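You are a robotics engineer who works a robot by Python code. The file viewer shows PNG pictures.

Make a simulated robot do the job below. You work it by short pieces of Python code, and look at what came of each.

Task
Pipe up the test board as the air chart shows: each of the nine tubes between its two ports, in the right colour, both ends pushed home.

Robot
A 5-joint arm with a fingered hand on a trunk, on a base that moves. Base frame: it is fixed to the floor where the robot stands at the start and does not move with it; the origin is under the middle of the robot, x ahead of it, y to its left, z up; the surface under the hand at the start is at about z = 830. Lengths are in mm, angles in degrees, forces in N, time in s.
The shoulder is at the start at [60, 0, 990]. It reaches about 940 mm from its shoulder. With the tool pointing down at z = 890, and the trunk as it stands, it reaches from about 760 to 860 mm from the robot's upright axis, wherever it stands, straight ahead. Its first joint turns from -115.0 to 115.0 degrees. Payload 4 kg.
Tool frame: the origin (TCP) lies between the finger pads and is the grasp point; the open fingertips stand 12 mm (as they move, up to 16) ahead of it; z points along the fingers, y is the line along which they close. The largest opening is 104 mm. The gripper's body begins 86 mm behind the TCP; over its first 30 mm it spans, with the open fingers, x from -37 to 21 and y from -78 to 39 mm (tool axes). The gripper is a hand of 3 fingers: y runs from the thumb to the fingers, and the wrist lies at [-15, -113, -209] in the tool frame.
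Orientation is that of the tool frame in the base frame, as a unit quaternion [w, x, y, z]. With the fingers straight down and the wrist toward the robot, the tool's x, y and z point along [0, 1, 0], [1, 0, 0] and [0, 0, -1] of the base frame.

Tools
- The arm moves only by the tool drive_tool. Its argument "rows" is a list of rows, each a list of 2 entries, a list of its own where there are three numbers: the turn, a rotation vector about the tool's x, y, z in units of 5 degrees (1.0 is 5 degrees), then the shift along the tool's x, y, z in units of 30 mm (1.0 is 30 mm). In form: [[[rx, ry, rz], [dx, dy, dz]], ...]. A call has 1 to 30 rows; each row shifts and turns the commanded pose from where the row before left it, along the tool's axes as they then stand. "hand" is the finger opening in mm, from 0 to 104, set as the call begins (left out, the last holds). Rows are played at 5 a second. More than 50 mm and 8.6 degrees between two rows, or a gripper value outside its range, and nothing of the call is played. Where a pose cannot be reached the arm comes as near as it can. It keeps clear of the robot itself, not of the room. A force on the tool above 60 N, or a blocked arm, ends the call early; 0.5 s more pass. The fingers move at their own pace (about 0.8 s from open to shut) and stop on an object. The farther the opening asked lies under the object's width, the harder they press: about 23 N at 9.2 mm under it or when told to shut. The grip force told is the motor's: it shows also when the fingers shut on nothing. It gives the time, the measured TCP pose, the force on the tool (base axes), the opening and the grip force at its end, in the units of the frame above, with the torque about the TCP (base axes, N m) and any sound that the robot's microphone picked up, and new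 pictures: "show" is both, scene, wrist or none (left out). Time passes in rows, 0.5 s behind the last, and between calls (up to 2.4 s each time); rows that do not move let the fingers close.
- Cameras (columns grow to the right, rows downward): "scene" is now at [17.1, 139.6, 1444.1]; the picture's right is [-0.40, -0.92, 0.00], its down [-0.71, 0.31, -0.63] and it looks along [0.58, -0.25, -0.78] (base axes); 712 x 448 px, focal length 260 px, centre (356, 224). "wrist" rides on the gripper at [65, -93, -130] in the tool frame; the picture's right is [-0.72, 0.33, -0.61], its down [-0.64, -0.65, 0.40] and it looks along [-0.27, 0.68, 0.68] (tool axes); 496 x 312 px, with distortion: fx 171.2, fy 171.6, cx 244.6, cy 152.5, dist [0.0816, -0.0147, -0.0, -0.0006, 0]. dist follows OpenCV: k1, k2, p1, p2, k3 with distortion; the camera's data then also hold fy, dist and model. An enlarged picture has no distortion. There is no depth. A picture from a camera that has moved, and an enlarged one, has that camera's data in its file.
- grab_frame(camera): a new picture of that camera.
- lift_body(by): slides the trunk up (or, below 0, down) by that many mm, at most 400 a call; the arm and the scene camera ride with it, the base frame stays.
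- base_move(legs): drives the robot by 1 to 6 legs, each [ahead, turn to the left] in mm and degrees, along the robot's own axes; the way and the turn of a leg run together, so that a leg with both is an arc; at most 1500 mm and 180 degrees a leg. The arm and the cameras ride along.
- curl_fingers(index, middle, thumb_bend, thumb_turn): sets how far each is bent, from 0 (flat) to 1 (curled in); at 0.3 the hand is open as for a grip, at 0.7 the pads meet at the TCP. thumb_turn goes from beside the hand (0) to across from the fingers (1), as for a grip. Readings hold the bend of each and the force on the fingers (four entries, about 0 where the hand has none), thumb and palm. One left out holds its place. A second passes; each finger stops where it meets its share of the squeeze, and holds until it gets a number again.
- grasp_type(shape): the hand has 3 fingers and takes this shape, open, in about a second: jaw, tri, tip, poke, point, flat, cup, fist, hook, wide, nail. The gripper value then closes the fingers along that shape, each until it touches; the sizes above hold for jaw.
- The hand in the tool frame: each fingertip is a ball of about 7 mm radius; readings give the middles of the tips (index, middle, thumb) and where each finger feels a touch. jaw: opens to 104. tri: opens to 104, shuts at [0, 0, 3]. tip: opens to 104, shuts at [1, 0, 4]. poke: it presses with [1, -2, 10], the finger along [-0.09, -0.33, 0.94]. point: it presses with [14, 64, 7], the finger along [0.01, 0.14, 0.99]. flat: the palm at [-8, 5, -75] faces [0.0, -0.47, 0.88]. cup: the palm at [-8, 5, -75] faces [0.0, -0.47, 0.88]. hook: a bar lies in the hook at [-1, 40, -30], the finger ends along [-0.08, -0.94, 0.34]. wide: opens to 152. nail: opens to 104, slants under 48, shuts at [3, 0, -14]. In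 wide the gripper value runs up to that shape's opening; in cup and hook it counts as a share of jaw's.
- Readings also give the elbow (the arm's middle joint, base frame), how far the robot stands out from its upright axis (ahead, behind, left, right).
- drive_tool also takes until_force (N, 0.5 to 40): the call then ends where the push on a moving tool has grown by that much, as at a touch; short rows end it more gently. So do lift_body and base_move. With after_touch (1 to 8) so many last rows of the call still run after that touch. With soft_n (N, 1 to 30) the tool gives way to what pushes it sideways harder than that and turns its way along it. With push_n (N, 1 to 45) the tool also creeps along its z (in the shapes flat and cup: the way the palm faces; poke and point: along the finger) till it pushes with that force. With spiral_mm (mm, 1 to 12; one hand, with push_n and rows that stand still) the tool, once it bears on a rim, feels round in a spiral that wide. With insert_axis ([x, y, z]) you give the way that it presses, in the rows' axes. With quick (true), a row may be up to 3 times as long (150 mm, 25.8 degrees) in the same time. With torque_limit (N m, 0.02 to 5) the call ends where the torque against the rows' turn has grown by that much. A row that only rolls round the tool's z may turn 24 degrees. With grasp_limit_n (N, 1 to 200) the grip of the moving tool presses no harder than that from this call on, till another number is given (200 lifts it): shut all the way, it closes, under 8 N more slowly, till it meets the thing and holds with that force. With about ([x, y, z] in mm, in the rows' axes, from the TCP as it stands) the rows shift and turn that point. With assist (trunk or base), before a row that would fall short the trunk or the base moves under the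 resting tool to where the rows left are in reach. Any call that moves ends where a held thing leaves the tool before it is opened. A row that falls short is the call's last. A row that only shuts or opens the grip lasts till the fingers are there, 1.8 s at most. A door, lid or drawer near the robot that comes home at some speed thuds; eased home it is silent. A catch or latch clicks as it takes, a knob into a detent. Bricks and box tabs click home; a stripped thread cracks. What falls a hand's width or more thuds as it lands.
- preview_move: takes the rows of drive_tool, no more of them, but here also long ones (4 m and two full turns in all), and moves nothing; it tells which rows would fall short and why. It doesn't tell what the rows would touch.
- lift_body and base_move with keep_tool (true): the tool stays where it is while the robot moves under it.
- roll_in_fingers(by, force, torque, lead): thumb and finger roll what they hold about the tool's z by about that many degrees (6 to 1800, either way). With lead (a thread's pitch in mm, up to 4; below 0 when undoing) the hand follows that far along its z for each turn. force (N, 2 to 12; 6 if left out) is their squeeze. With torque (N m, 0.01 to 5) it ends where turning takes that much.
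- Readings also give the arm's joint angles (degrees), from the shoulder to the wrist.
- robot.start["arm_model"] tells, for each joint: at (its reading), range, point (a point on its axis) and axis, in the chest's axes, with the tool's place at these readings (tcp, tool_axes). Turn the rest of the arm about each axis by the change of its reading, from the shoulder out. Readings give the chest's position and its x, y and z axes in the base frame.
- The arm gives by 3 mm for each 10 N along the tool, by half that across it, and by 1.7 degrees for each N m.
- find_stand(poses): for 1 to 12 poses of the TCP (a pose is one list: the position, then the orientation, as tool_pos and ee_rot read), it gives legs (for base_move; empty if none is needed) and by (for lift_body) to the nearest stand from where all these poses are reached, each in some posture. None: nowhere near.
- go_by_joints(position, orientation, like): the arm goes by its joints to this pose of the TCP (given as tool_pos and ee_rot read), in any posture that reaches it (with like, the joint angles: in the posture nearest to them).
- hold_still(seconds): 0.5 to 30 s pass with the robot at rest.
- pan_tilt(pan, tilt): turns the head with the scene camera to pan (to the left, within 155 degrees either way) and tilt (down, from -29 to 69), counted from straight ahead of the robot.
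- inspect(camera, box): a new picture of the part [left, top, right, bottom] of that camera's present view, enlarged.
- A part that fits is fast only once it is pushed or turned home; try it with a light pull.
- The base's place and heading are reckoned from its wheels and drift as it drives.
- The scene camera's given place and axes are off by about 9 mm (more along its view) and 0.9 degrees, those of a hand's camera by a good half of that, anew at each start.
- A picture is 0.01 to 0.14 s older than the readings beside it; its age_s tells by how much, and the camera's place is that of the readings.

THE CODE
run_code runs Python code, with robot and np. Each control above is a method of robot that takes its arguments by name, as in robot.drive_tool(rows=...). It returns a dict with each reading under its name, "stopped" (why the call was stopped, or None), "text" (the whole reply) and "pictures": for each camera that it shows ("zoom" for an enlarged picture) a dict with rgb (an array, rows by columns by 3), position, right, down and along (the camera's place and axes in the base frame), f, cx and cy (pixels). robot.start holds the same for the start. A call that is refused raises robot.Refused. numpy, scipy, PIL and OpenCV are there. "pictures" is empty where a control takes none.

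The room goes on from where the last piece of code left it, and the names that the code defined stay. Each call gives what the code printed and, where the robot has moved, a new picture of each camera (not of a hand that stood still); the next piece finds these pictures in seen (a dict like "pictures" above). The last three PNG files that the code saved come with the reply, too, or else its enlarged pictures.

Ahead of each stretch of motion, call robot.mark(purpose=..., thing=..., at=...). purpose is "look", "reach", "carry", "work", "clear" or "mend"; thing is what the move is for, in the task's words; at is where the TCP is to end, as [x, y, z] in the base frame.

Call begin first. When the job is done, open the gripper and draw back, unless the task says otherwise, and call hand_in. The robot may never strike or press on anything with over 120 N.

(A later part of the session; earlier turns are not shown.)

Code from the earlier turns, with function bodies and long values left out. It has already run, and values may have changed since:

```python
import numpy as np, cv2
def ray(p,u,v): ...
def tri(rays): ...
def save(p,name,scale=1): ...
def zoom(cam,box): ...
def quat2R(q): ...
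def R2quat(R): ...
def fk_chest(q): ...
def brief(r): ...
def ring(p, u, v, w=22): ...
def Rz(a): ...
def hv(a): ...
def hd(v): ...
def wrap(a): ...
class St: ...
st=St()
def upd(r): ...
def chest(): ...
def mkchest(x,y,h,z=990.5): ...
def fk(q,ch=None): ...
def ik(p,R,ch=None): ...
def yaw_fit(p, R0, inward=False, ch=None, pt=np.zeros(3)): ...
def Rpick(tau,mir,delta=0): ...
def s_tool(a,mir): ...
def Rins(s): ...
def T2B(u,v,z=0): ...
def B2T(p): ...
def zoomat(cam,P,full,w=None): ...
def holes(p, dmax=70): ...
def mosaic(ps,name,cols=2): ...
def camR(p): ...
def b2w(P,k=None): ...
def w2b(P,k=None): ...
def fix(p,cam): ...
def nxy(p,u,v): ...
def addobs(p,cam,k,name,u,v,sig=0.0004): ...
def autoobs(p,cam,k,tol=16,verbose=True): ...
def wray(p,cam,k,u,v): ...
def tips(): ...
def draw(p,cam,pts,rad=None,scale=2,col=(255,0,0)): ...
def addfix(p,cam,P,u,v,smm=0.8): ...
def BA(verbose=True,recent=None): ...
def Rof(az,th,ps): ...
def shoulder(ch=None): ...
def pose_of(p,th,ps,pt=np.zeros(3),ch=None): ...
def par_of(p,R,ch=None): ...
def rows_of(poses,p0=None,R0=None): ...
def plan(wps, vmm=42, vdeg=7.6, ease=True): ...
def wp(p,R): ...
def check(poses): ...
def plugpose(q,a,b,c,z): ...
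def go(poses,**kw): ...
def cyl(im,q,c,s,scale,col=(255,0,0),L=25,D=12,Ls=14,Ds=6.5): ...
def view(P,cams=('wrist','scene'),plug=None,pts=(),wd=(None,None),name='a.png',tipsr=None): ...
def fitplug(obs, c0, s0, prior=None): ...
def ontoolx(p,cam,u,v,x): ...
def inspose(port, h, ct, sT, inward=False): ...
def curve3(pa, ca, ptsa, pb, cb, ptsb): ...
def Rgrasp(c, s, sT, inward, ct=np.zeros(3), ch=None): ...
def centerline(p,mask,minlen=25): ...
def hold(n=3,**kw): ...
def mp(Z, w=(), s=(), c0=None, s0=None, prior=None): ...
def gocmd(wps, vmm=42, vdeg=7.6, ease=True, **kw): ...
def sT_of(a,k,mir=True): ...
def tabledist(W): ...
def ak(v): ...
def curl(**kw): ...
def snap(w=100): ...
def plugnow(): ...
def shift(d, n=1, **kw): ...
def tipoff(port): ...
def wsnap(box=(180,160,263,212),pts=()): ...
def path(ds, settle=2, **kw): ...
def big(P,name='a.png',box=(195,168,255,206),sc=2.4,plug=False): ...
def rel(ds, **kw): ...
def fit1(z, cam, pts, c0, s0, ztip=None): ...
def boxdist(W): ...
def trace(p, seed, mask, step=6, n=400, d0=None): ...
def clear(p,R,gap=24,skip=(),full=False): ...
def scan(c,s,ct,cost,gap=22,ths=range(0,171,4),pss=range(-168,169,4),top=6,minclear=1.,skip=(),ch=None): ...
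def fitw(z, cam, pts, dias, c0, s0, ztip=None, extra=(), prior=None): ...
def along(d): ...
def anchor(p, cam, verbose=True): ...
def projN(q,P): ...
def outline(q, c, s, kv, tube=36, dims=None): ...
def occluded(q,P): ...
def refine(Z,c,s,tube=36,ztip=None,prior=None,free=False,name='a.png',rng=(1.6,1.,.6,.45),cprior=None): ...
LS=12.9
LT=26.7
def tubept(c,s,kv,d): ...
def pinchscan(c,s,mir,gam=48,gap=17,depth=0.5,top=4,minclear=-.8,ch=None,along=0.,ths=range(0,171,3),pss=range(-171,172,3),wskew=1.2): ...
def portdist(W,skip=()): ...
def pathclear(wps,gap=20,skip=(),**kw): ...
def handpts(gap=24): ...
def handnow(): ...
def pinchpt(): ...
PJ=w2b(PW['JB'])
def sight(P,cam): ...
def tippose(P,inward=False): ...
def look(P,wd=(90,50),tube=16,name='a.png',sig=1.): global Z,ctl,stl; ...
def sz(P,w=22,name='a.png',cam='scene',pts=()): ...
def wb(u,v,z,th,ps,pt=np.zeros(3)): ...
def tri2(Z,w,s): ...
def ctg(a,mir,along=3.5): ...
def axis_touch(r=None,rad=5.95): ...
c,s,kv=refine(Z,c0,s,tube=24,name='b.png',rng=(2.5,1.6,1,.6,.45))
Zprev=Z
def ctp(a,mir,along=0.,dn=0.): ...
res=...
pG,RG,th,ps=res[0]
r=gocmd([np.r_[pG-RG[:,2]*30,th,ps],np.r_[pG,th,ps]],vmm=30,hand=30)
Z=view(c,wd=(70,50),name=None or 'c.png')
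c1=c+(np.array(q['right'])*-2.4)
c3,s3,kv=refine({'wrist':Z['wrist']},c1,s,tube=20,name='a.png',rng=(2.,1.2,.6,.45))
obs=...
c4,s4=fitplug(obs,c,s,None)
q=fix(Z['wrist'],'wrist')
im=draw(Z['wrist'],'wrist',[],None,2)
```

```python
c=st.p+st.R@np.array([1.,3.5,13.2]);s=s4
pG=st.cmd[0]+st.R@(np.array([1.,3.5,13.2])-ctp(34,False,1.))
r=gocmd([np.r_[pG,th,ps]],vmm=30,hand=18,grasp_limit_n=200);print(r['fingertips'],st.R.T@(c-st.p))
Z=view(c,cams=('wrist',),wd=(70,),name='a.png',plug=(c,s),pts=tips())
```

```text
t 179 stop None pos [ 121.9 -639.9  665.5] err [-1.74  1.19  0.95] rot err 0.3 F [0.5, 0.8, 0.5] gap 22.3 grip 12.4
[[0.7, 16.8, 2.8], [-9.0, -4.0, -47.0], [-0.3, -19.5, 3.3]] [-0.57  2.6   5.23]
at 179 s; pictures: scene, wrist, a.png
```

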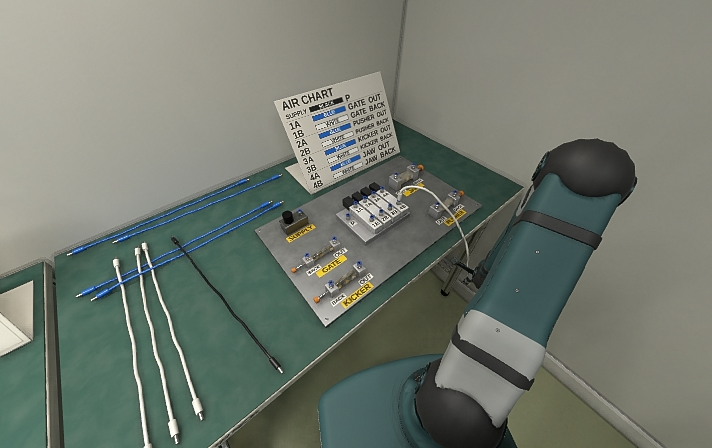

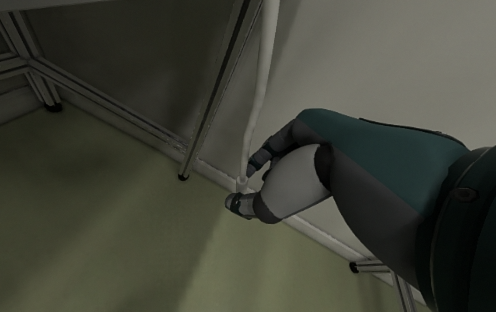

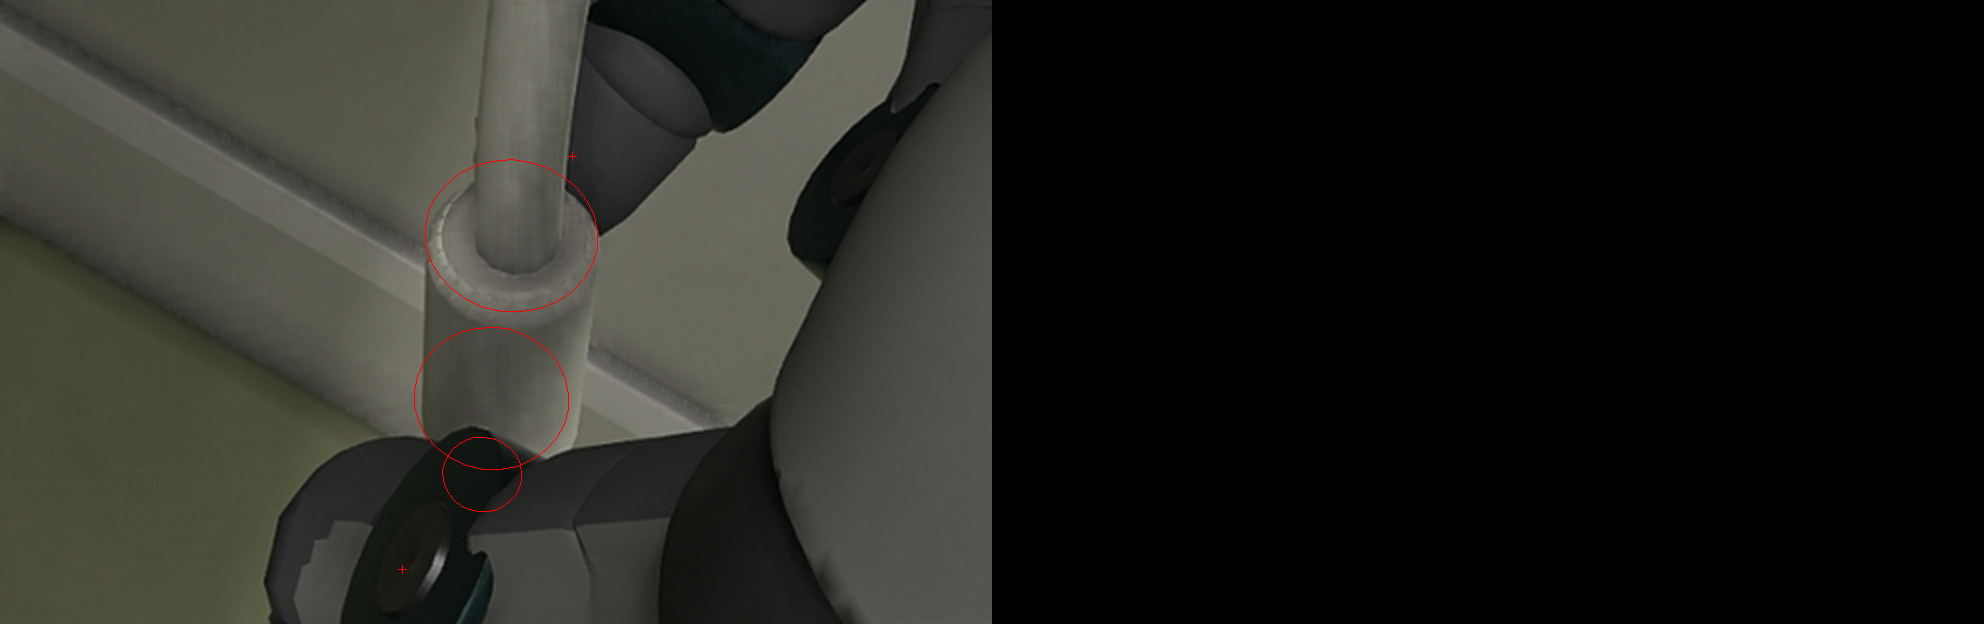

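```python
def pin(r=None):
    r=r or st.r;F=np.array(r['fingertips'],float);T=r.get('touch')
    if not T or T[0] is None or T[2] is None: print('no pinch',F[[0,2]].tolist(),T,r['finger forces']);return None
    n0=np.array(T[0])-F[0];n2=np.array(T[2])-F[2];d0,d2=np.linalg.norm(n0),np.linalg.norm(n2);n0/=d0;n2/=d2
    m=(np.array(T[0])+n0*5.5+np.array(T[2])+n2*5.5)/2
    print('t %.1f'%r['clock'],'F',r['finger forces'][0],r['finger forces'][4],'tips',F[0],F[2],'dist %.1f'%np.linalg.norm(F[0]-F[2]),'axis pt',m,'bias',(n0+n2)/2*11);return m
r=hold(3,hand=0,grasp_limit_n=6);pin()
r=hold(2);pin()
```

```text
t 180 None gap 9.9 grip 5.7 [4.6, 0.0, 0.0, 0.0, 4.6, 0.0] [[1.5, 10.3, 4.4], [-9.4, -3.6, -51.2], [-0.1, -11.7, 2.3]] [[0.5, 6.2, 3.9], None, [0.6, -6.5, 2.4]] [0.04, -0.05, 0.39]
t 180.3 F 4.6 4.6 tips [ 1.5 10.3  4.4] [ -0.1 -11.7   2.3] dist 22.2 axis pt [ 0.27 -0.08  2.88] bias [-0.56  0.14 -0.54]
t 181 None gap 9.5 grip 6.3 [4.7, 0.0, 0.0, 0.0, 4.7, 0.1] [[1.5, 10.3, 4.4], [-9.1, -2.6, -56.1], [-0.1, -11.7, 2.3]] [[1.5, 5.9, 3.6], None, [0.7, -5.8, 2.2]] [0.01, -0.25, 0.21]
t 180.9 F 4.7 4.7 tips [ 1.5 10.3  4.4] [ -0.1 -11.7   2.3] dist 22.2 axis pt [1.47 0.07 2.36] bias [ 0.74  0.04 -1.08]
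at 181 s; pictures: scene, wrist
```

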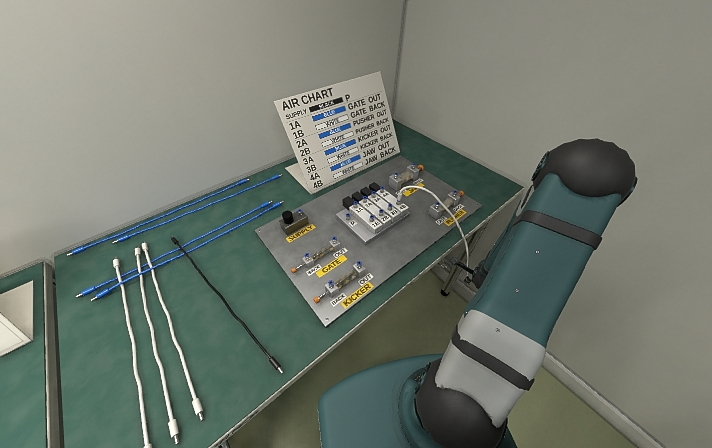

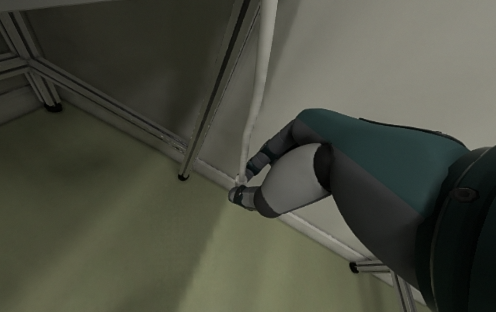

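```python
stl=sT_of(35,5,False);ctl=np.array([.7,-.7,3.3])+2*stl
pI,RI=inspose('JB',12,ctl,stl);wI=wp(pI,RI)
W=[np.r_[st.p+w2b(np.array([-18,-14,120.]))-w2b(np.zeros(3)),48,30],wb(215,-705,950,46,38),wb(400,-765,995,45,45),np.r_[pI+[-12,-6,22],wI[3:]],wI]
P=pathclear(W,gap=8)
robot.mark(purpose='carry',thing='white tube to JAW BACK',at=pI.tolist())
r=gocmd(W);pin()
if not r['stopped']:
    Z=view(PJ+[0,0,18],wd=(110,50),name='a.png',plug=plugnow(),pts=[PJ])
```

```text
n 18 all ok True qmin [ 20.   4.   0.  87.   0. -33.  24.] qmax [ 50.  39.   0. 138.   0.  19.  54.]
[10.9, 36.5, 71.7, 75.1, 72.1, 80.5, 100.6, 119.5, 123.9, 110.1, 99.7, 98.8, 104.8, 112.3, 95.5, 65.3, 39.5, 25.5]
t 185 stop None pos [ 465.3 -739.9  940.2] err [ 0.5   1.63 -1.19] rot err 0.3 F [0.5, -0.2, 0.2] gap 9.6 grip 6.0
t 185.0 F 4.6 4.4 tips [ 1.5 10.3  4.4] [ -0.1 -11.7   2.3] dist 22.2 axis pt [0.89 0.11 2.75] bias [ 0.07  0.22 -0.8 ]
at 185 s; pictures: scene, wrist, a.png
```

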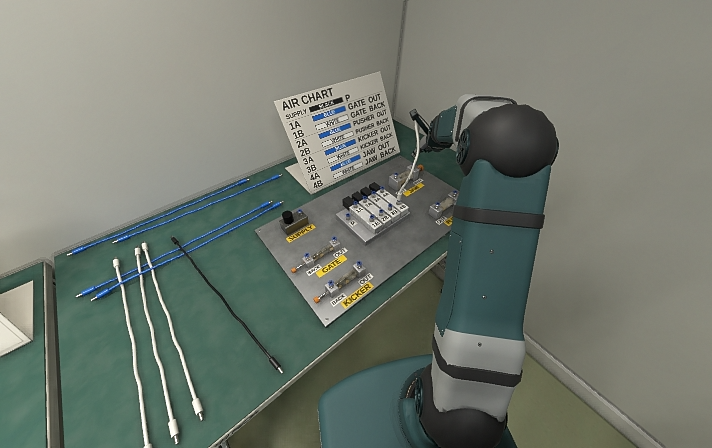

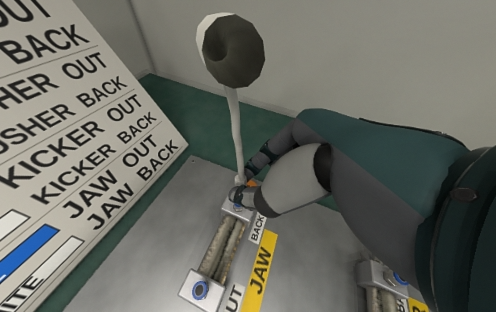

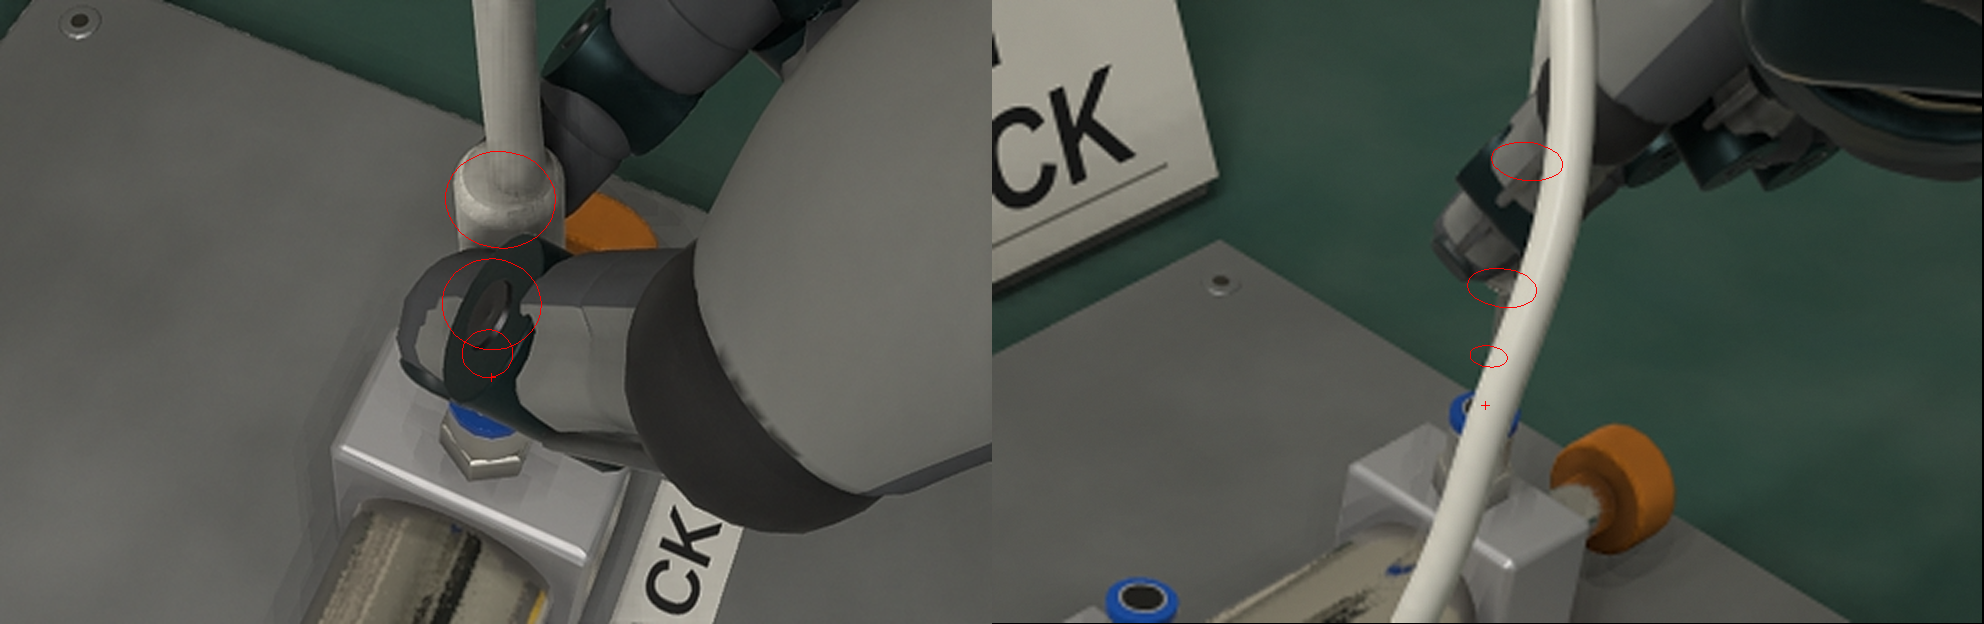

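```python
robot.mark(purpose='look',thing='plug over JAW BACK',at=st.p.tolist())
cm=st.cmd;r=upd(robot.pan_tilt(pan=14,tilt=45));pin()
Z=view(PJ+[0,0,14],wd=(90,56),name='a.png',plug=plugnow(),pts=[PJ])
```

```text
t 186.3 F 4.9 4.7 tips [ 1.5 10.3  4.4] [  0.6 -11.1   2.5] dist 21.5 axis pt [ 0.69 -0.44  1.88] bias [-0.31  0.51 -1.53]
at 186 s; pictures: scene, wrist, a.png
```

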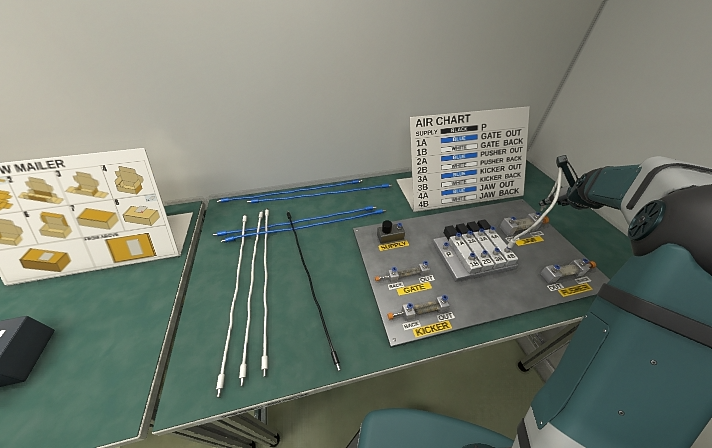

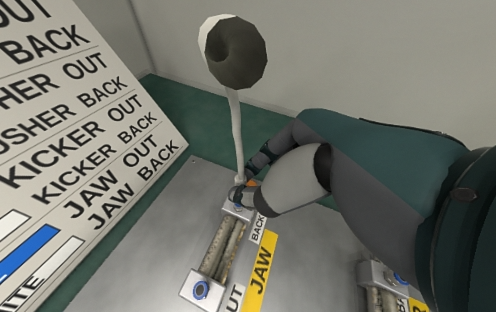

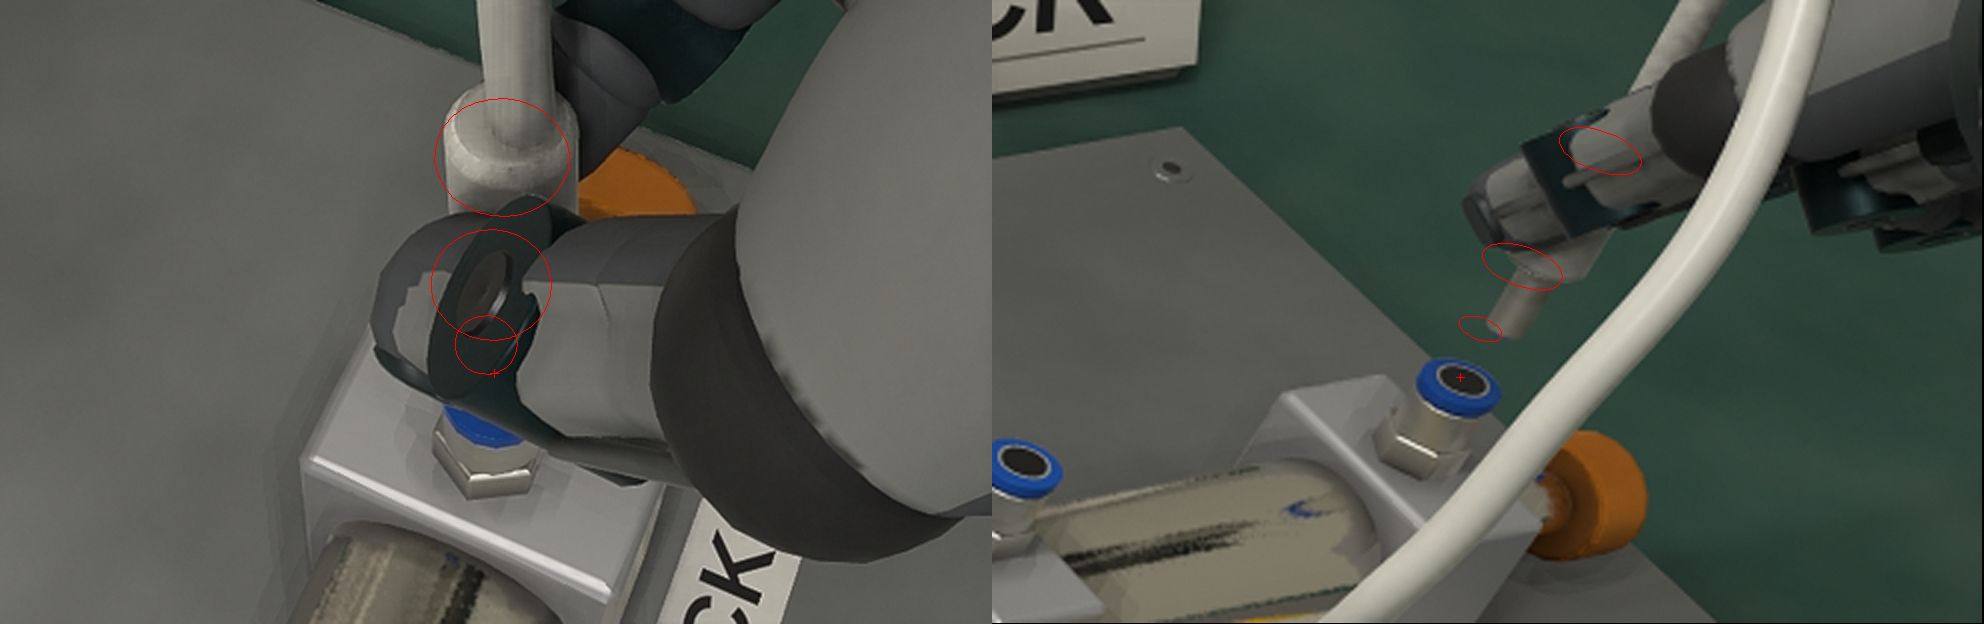

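```python
Za=dict(Z);Za['scene']=anchor(Z['scene'],'scene')
pc=st.p+st.R@np.array([.6,-.4,2.4])
c1,s1=mp(Za,w=[(-LS,513,146)],s=[(LT,1506,326),(LS,1546,264)],c0=plugnow()[0],s0=plugnow()[1],prior=pc)
c2,s2,kv=refine(Za,c1,s1,tube=16,prior=pc,cprior=(c1,1.),name='a.png',rng=(1.,.6,.45))
for c_,s_ in ((c1,s1),(c2,s2)):
    t=c_+LT*s_;d=(PJ-fix(Za['scene'],'scene')['position']);d/=np.linalg.norm(d)
    print('tool',st.R.T@(c_-st.p),np.round(ak(st.R.T@s_)),'tip-port',t-PJ,'tilt %.1f'%np.degrees(np.arccos(-s_[2])),d)
```

```text
scene ['JO', 'JB'] shift [0.49 0.02 0.28]
fit cost 0.5
c [ 466.98 -739.45  938.42] s [-0.03 -0.06 -1.  ] hd -114 pitch -86
cost 19 n [29, 23] c [ 467.08 -740.28  938.6 ] hd 159 pitch -87 sd [0.17 0.46 0.49] [0.9 0.7] 
tool [ 0.   -0.17  2.2 ] [-36.   8.] tip-port [-1.02 -0.15 13.31] tilt 3.5 [ 0.37 -0.74 -0.55]
tool [0.27 0.64 2.08] [-37.   4.] tip-port [-1.39  0.96 13.47] tilt 2.6 [ 0.37 -0.74 -0.55]
at 186 s; pictures: a.png
```

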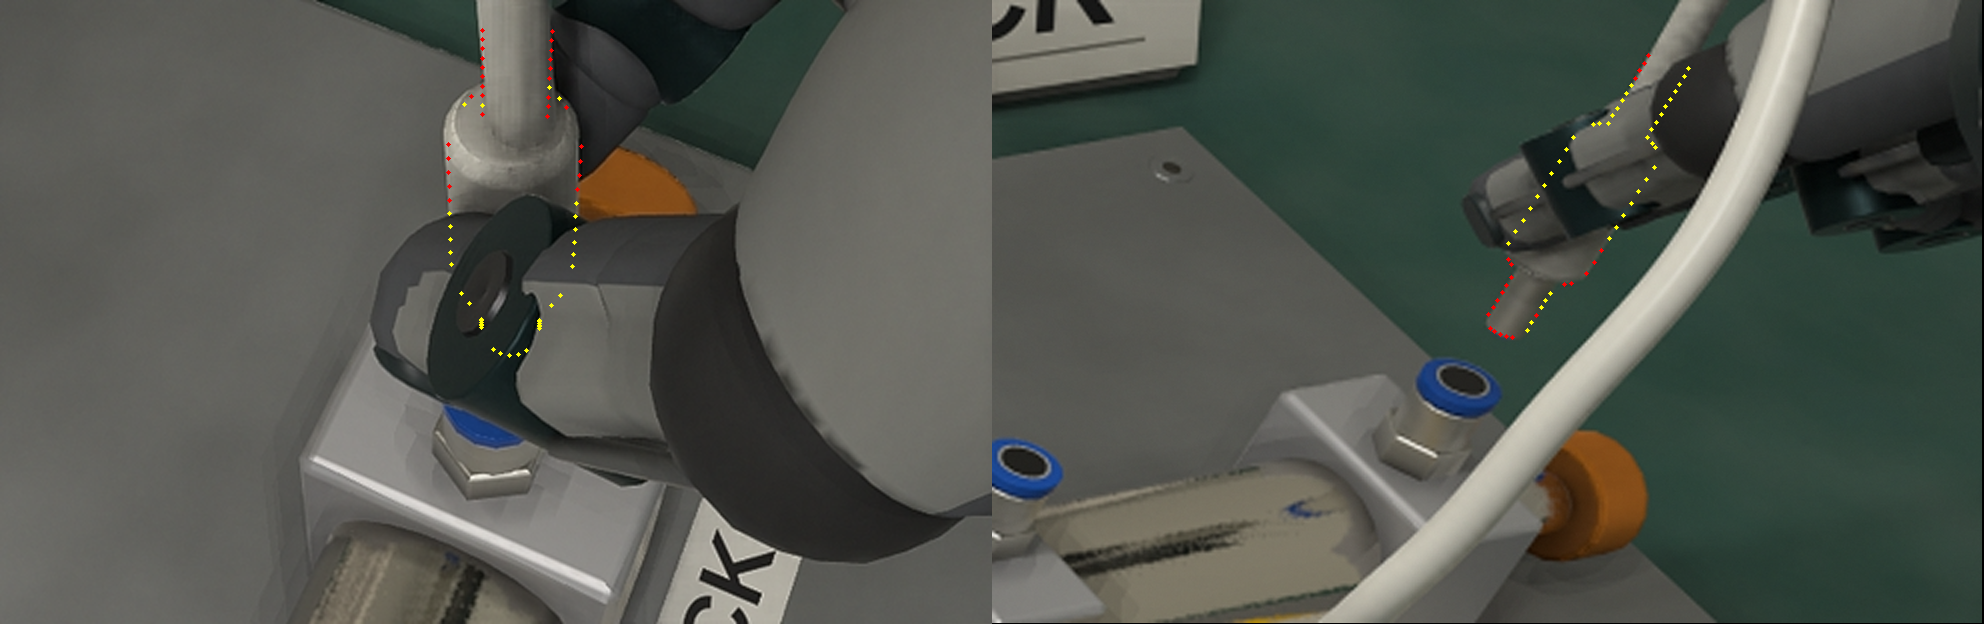

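```python
cm=(c1+c2)/2;sm=s1+s2;sm/=np.linalg.norm(sm);ctl=st.R.T@(cm-st.p);stl=st.R.T@sm
def tipnow(): c,s=plugnow();return c+LT*s
e=tipnow()-PJ
robot.mark(purpose='work',thing='white tube into JAW BACK',at=(st.p-e-[0,0,13]).tolist())
r=rel([[-e[0]*.8,-e[1]*.8,-4],[-e[0]*.2,-e[1]*.2,-4],[0,0,-3]]+[[0,0,-1.5]]*7,until_force=3);pin()
print('tip-port',tipnow()-PJ)
z=sz(PJ+[0,0,5],w=36)
```

```text
t 188 stopped in row 8: the force on the tool changed by as much as was asked; the commanded pose now lies on the row's line, as far along as the tool got pos [ 466.4 -741.   926.5] F [0.5, -1.2, 0.6] None fing [5.2, 0.0, 0.1, 0.1, 4.9, 0.0] []
t 188.4 F 5.2 4.9 tips [ 1.5 10.3  4.4] [  2.1 -11.    2.5] dist 21.4 axis pt [ 1.04 -0.53  3.1 ] bias [-0.81  0.14 -0.3 ]
tip-port [-0.51 -0.9  -0.33]
px [543.32 347.87] per mm x,y,z [array([-6.4 , -5.06]), array([-6.17,  1.79]), array([ 3.99, -5.89])]
at 189 s; pictures: scene, wrist, a.png
```

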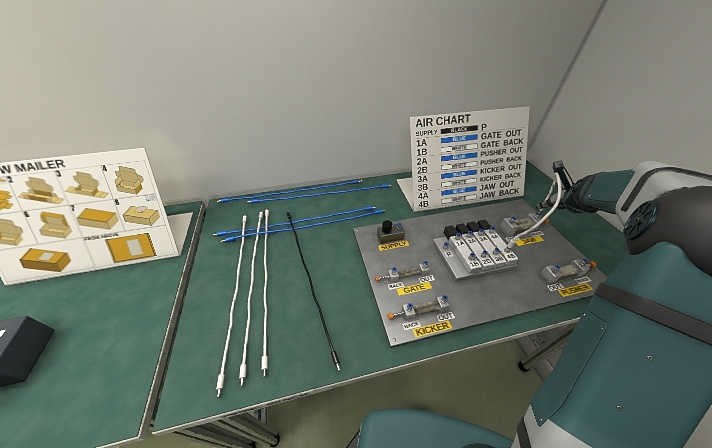

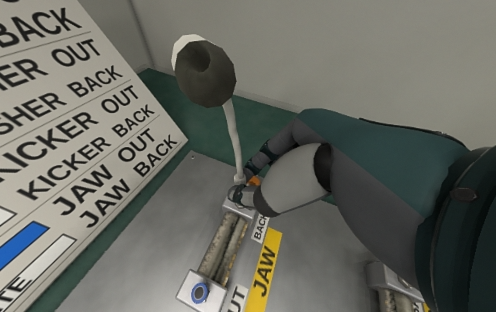

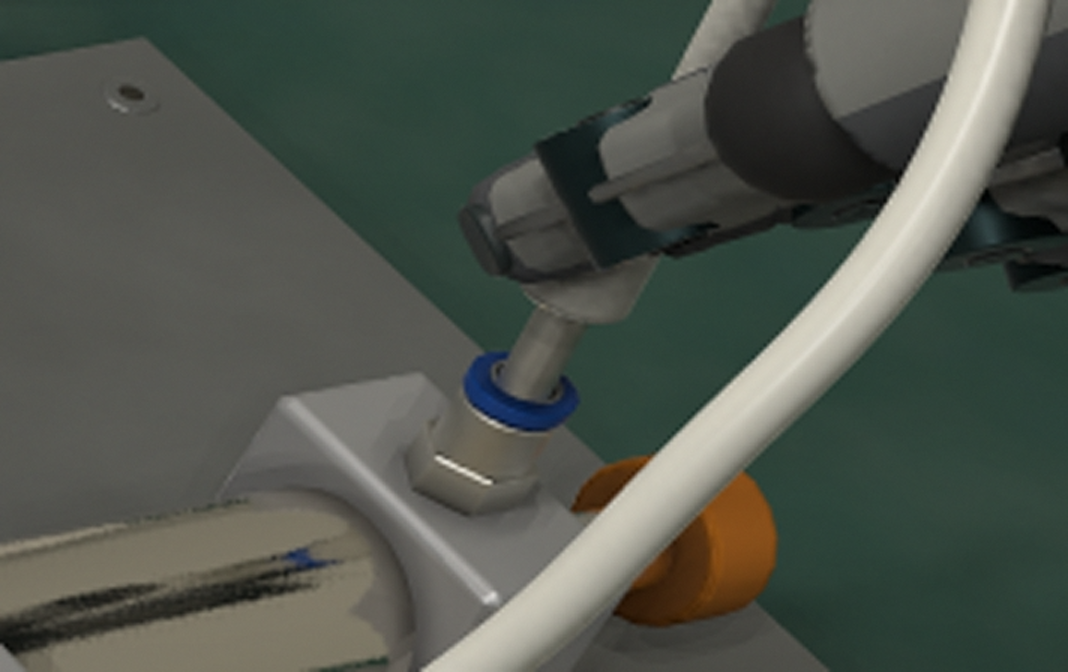

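```python
r=rel([[0.2,0.2,-1.5]]*2+[[0,0,-1.5]]*4,until_force=4);pin()
print('tip-port',tipnow()-PJ)
z=sz(PJ+[0,0,5],w=36)
```

```text
t 190 stopped in row 4: the force on the tool changed by as much as was asked; the commanded pose now lies on the row's line, as far along as the tool got pos [ 466.5 -740.9  923.8] F [-0.3, -0.7, -0.3] None fing [5.1, 0.0, 0.1, 0.0, 4.7, 0.1] []
t 189.9 F 5.1 4.7 tips [ 1.5 10.3  4.4] [  0.9 -12.6   3.2] dist 22.9 axis pt [ 1.45 -0.14  2.15] bias [ 0.09  0.23 -1.7 ]
tip-port [-0.35 -0.75 -3.03]
px [543.46 348.04] per mm x,y,z [array([-6.4 , -5.06]), array([-6.17,  1.79]), array([ 3.99, -5.89])]
at 190 s; pictures: scene, wrist, a.png
```

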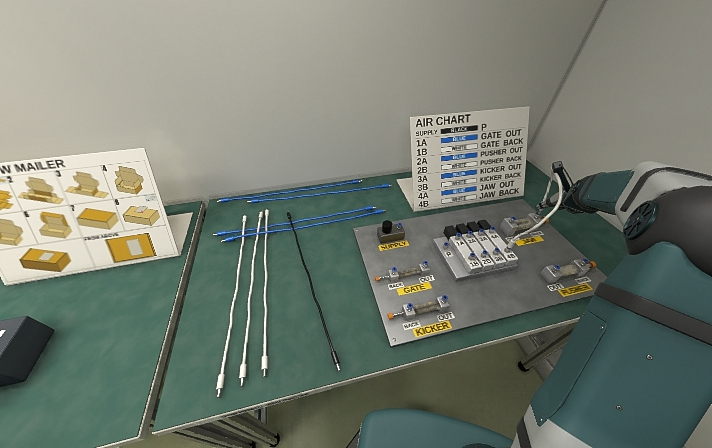

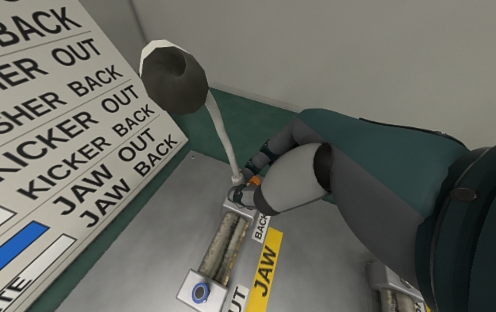

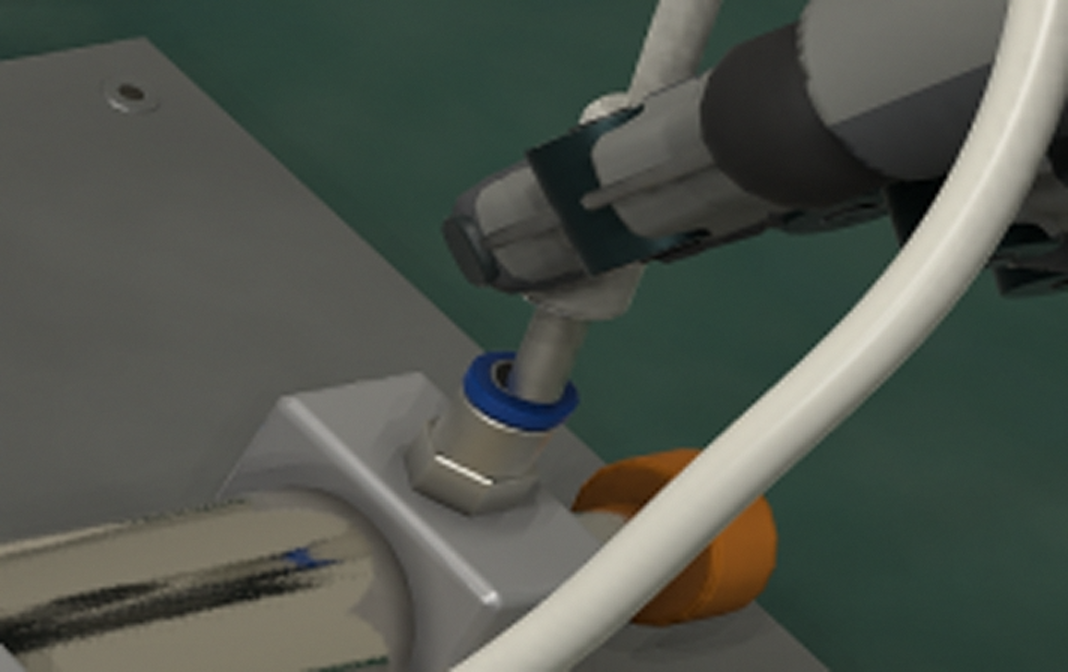

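```python
Zs=z
fw=seen['wrist'];zw=zoomat('wrist',PJ+[0,0,22],fix(fw,'wrist'),80)
Z={'wrist':zw,'scene':Zs};mosaic([cv2.resize(zw['rgb'],None,fx=2,fy=2),cv2.resize(Zs['rgb'],None,fx=1.39,fy=1.39)],'b.png')
```

```text
at 192 s; pictures: b.png
```

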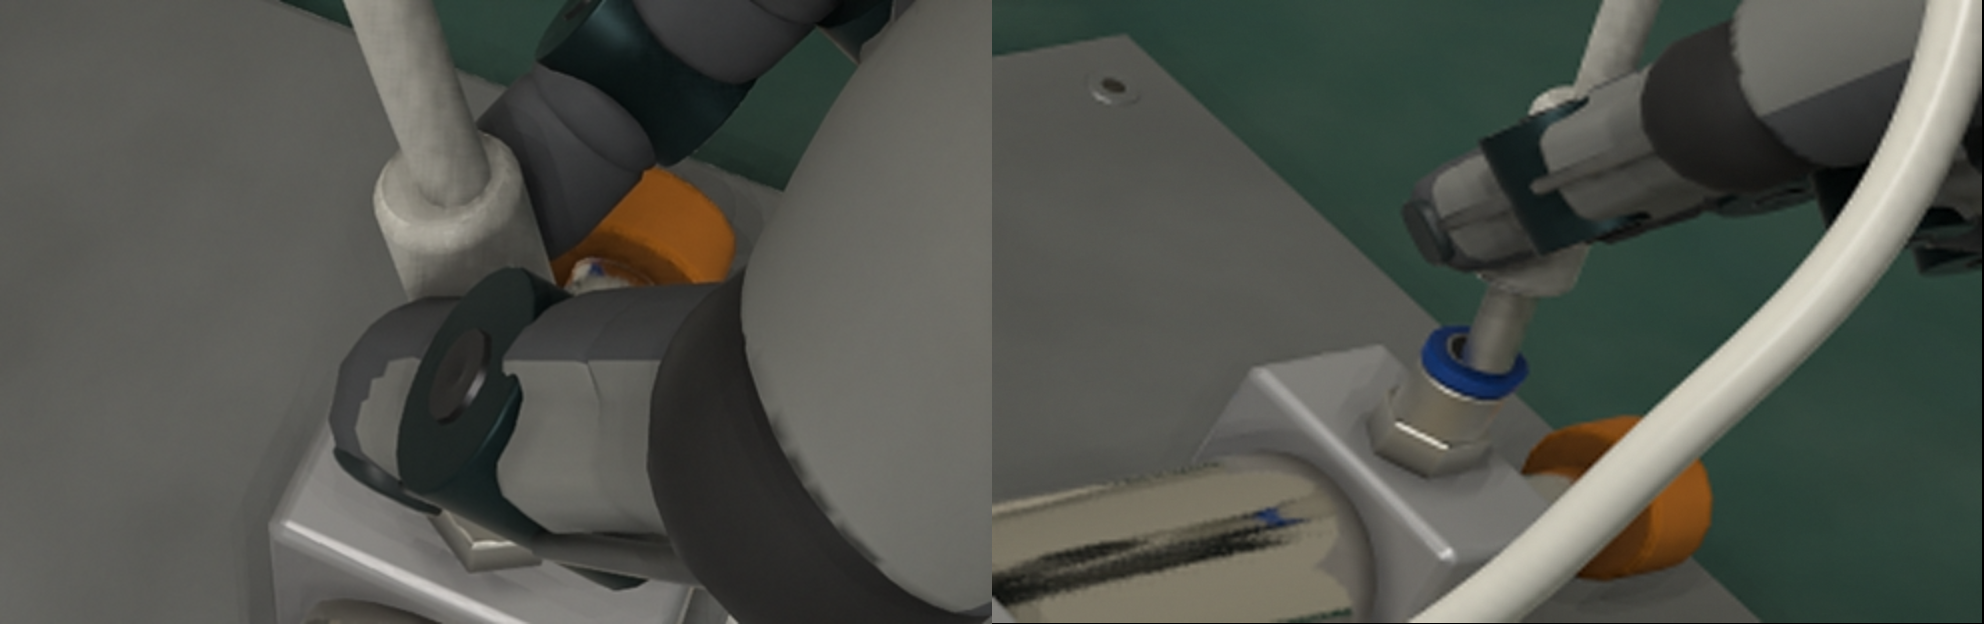

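```python
Za=dict(Z);Za['scene']=dict(Z['scene'])
q=fix(Z['scene'],'scene');o,d=ray(q,526/1.5,381/1.5);off=(np.eye(3)-np.outer(d,d))@(PJ-o);print(off);Za['scene']['position']=np.array(Z['scene']['position'])+off
pc=st.p+st.R@np.array([1.2,-1.,3.2])
c1,s1=mp(Za,w=[(-LS,446,183)],s=[(LT,1491,358),(LS,1527,272),(-LS,1577,115)],c0=plugnow()[0],s0=plugnow()[1],prior=pc)
c2,s2,kv=refine(Za,c1,s1,tube=12,prior=pc,cprior=(c1,1.),name='a.png',rng=(1.,.6,.45))
for c_,s_ in ((c1,s1),(c2,s2)):
    t=c_+LT*s_
    print('tool',st.R.T@(c_-st.p),np.round(ak(st.R.T@s_)),'tip-port',t-PJ,'tilt %.1f'%np.degrees(np.arccos(-s_[2])),s_,'pinch along',(pc-c_)@s_)
```

```text
[0.47 0.06 0.24]
fit cost 8.6
c [ 471.09 -741.28  924.2 ] s [-0.19 -0.03 -0.98] hd -172 pitch -79
cost 8 n [13, 38] c [ 470.72 -740.45  925.22] hd 159 pitch -75 sd [0.18 0.4  0.36] [0.2 0.9] 
tool [4.01 0.06 2.3 ] [-46.   7.] tip-port [-1.24 -1.19 -0.48] tilt 10.9 [-0.19 -0.03 -0.98] pinch along 2.476521381993089
tool [ 4.2  -0.84  1.29] [-49.   1.] tip-port [-2.86  2.71  0.91] tilt 14.5 [-0.23  0.09 -0.97] pinch along 3.5116059631464447
at 192 s; pictures: a.png
```

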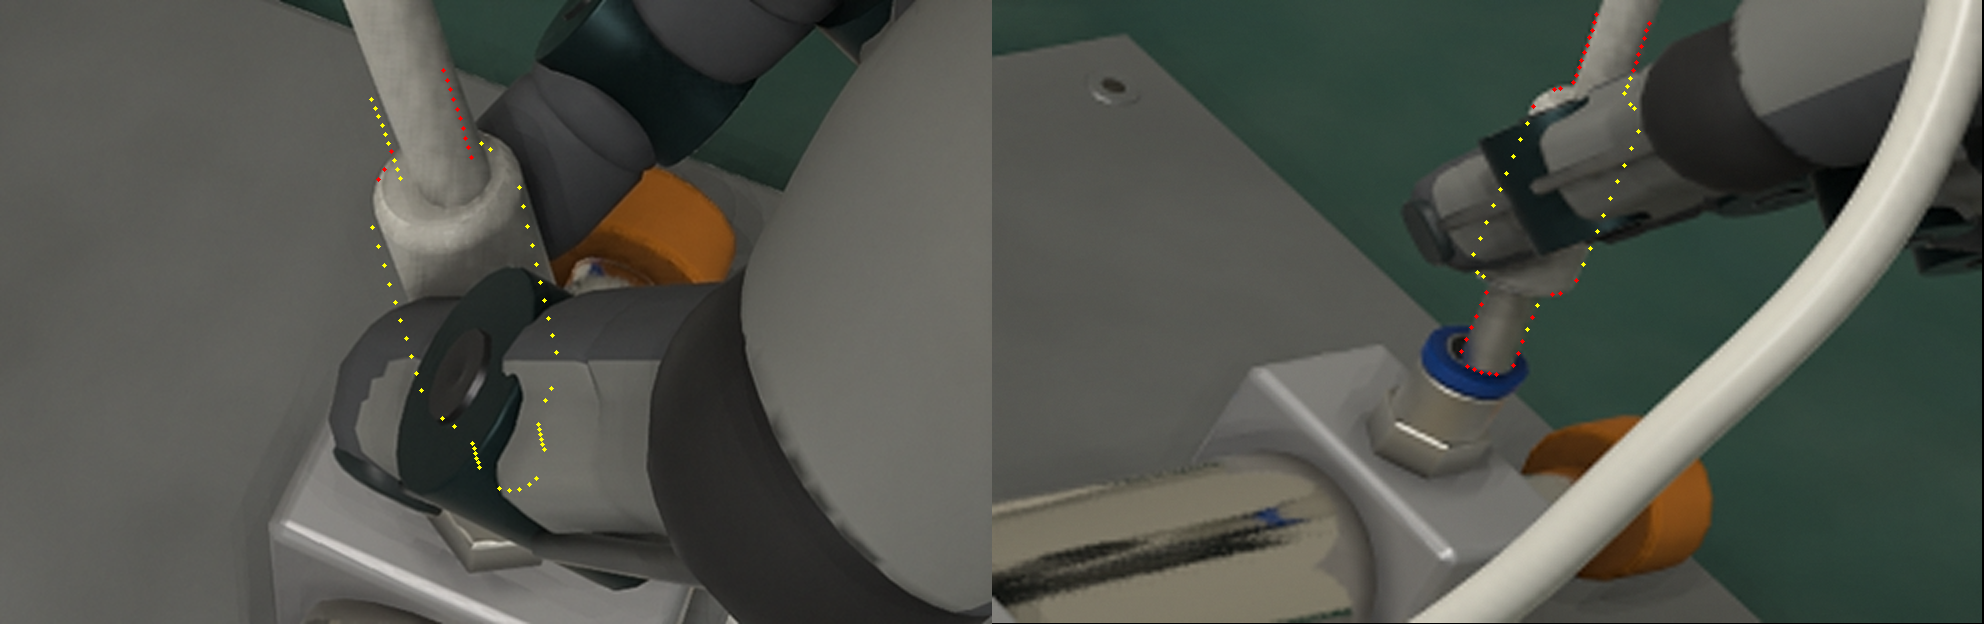

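```python
cm=(c1+c2)/2;sm=s1+s2;sm/=np.linalg.norm(sm);ctl=st.R.T@(cm-st.p);stl=st.R.T@sm
r=rel([[1.5,-.4,.8],[1.2,-.4,-.6],[-.3,0,-1.5]]);pin()
print('tip-port',tipnow()-PJ)
z=sz(PJ+[0,0,5],w=36)
```

```text
t 196 None pos [ 470.2 -742.6  922.7] F [0.4, 0.1, 0.5] None fing [5.4, 0.0, 0.0, 0.0, 5.3, 0.0] []
t 195.9 F 5.4 5.3 tips [ 1.5 10.3  4.4] [  0.9 -12.6   3.2] dist 22.9 axis pt [0.91 0.03 2.81] bias [-0.29  0.37 -1.17]
tip-port [ 1.64 -0.96 -0.94]
px [543.67 348.29] per mm x,y,z [array([-6.4 , -5.06]), array([-6.17,  1.79]), array([ 3.99, -5.89])]
at 196 s; pictures: scene, wrist, a.png
```

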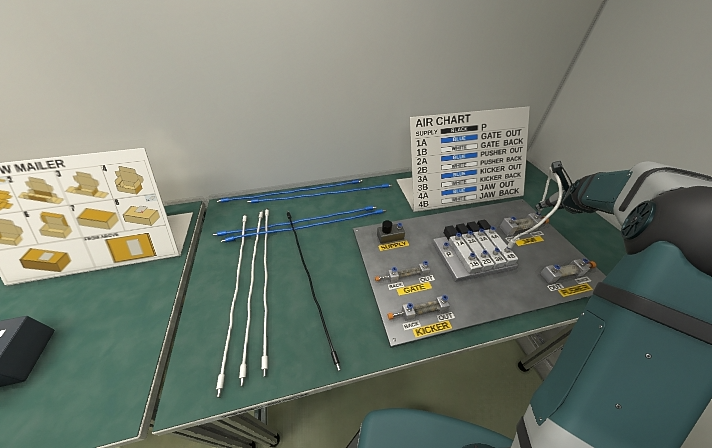

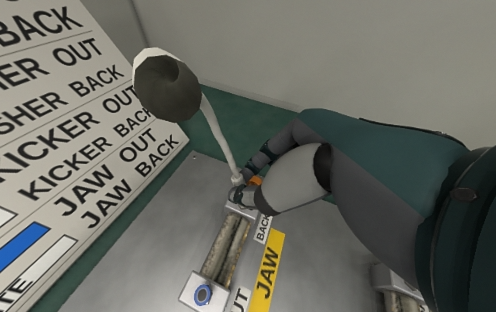

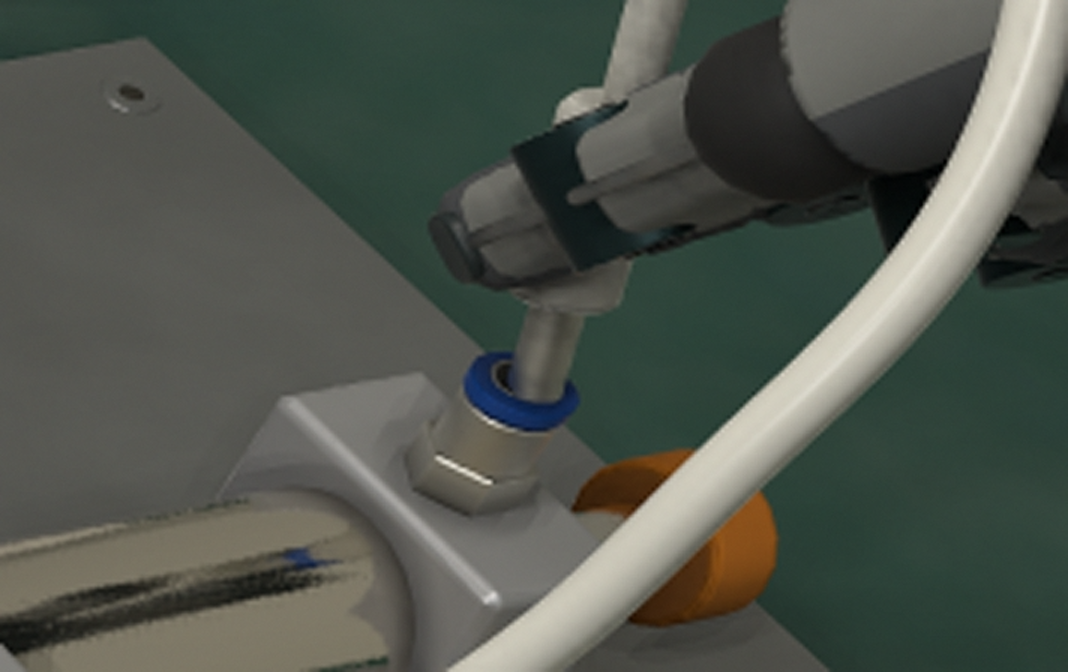

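```python
pc=st.p+st.R@np.array([1.2,-1.,3.8]);tp=PJ+[-1.7,.7,.3];v=pc-tp;L=np.linalg.norm(v);print(v,L)
d=np.array([-v[0],-v[1],L-v[2]])
r=rel([d*[.5,.5,.7],d*[.55,.55,.3],[0,0,2.],[0,0,1.5]]);pin()
Z=view(PJ+[0,0,14],wd=(80,40),name='a.png',pts=[PJ])
```

```text
[ 7.8  -1.48 21.61] 23.027834580390632
t 197 None pos [ 461.  -739.3  927.5] F [-0.6, -0.5, -0.1] None fing [5.4, 0.1, 0.1, 0.0, 5.1, 0.1] []
t 197.0 F 5.4 5.1 tips [ 1.5 10.3  4.4] [  0.1 -11.8   3.3] dist 22.2 axis pt [0.64 0.16 2.44] bias [-0.22  0.32 -1.52]
at 197 s; pictures: scene, wrist, a.png
```

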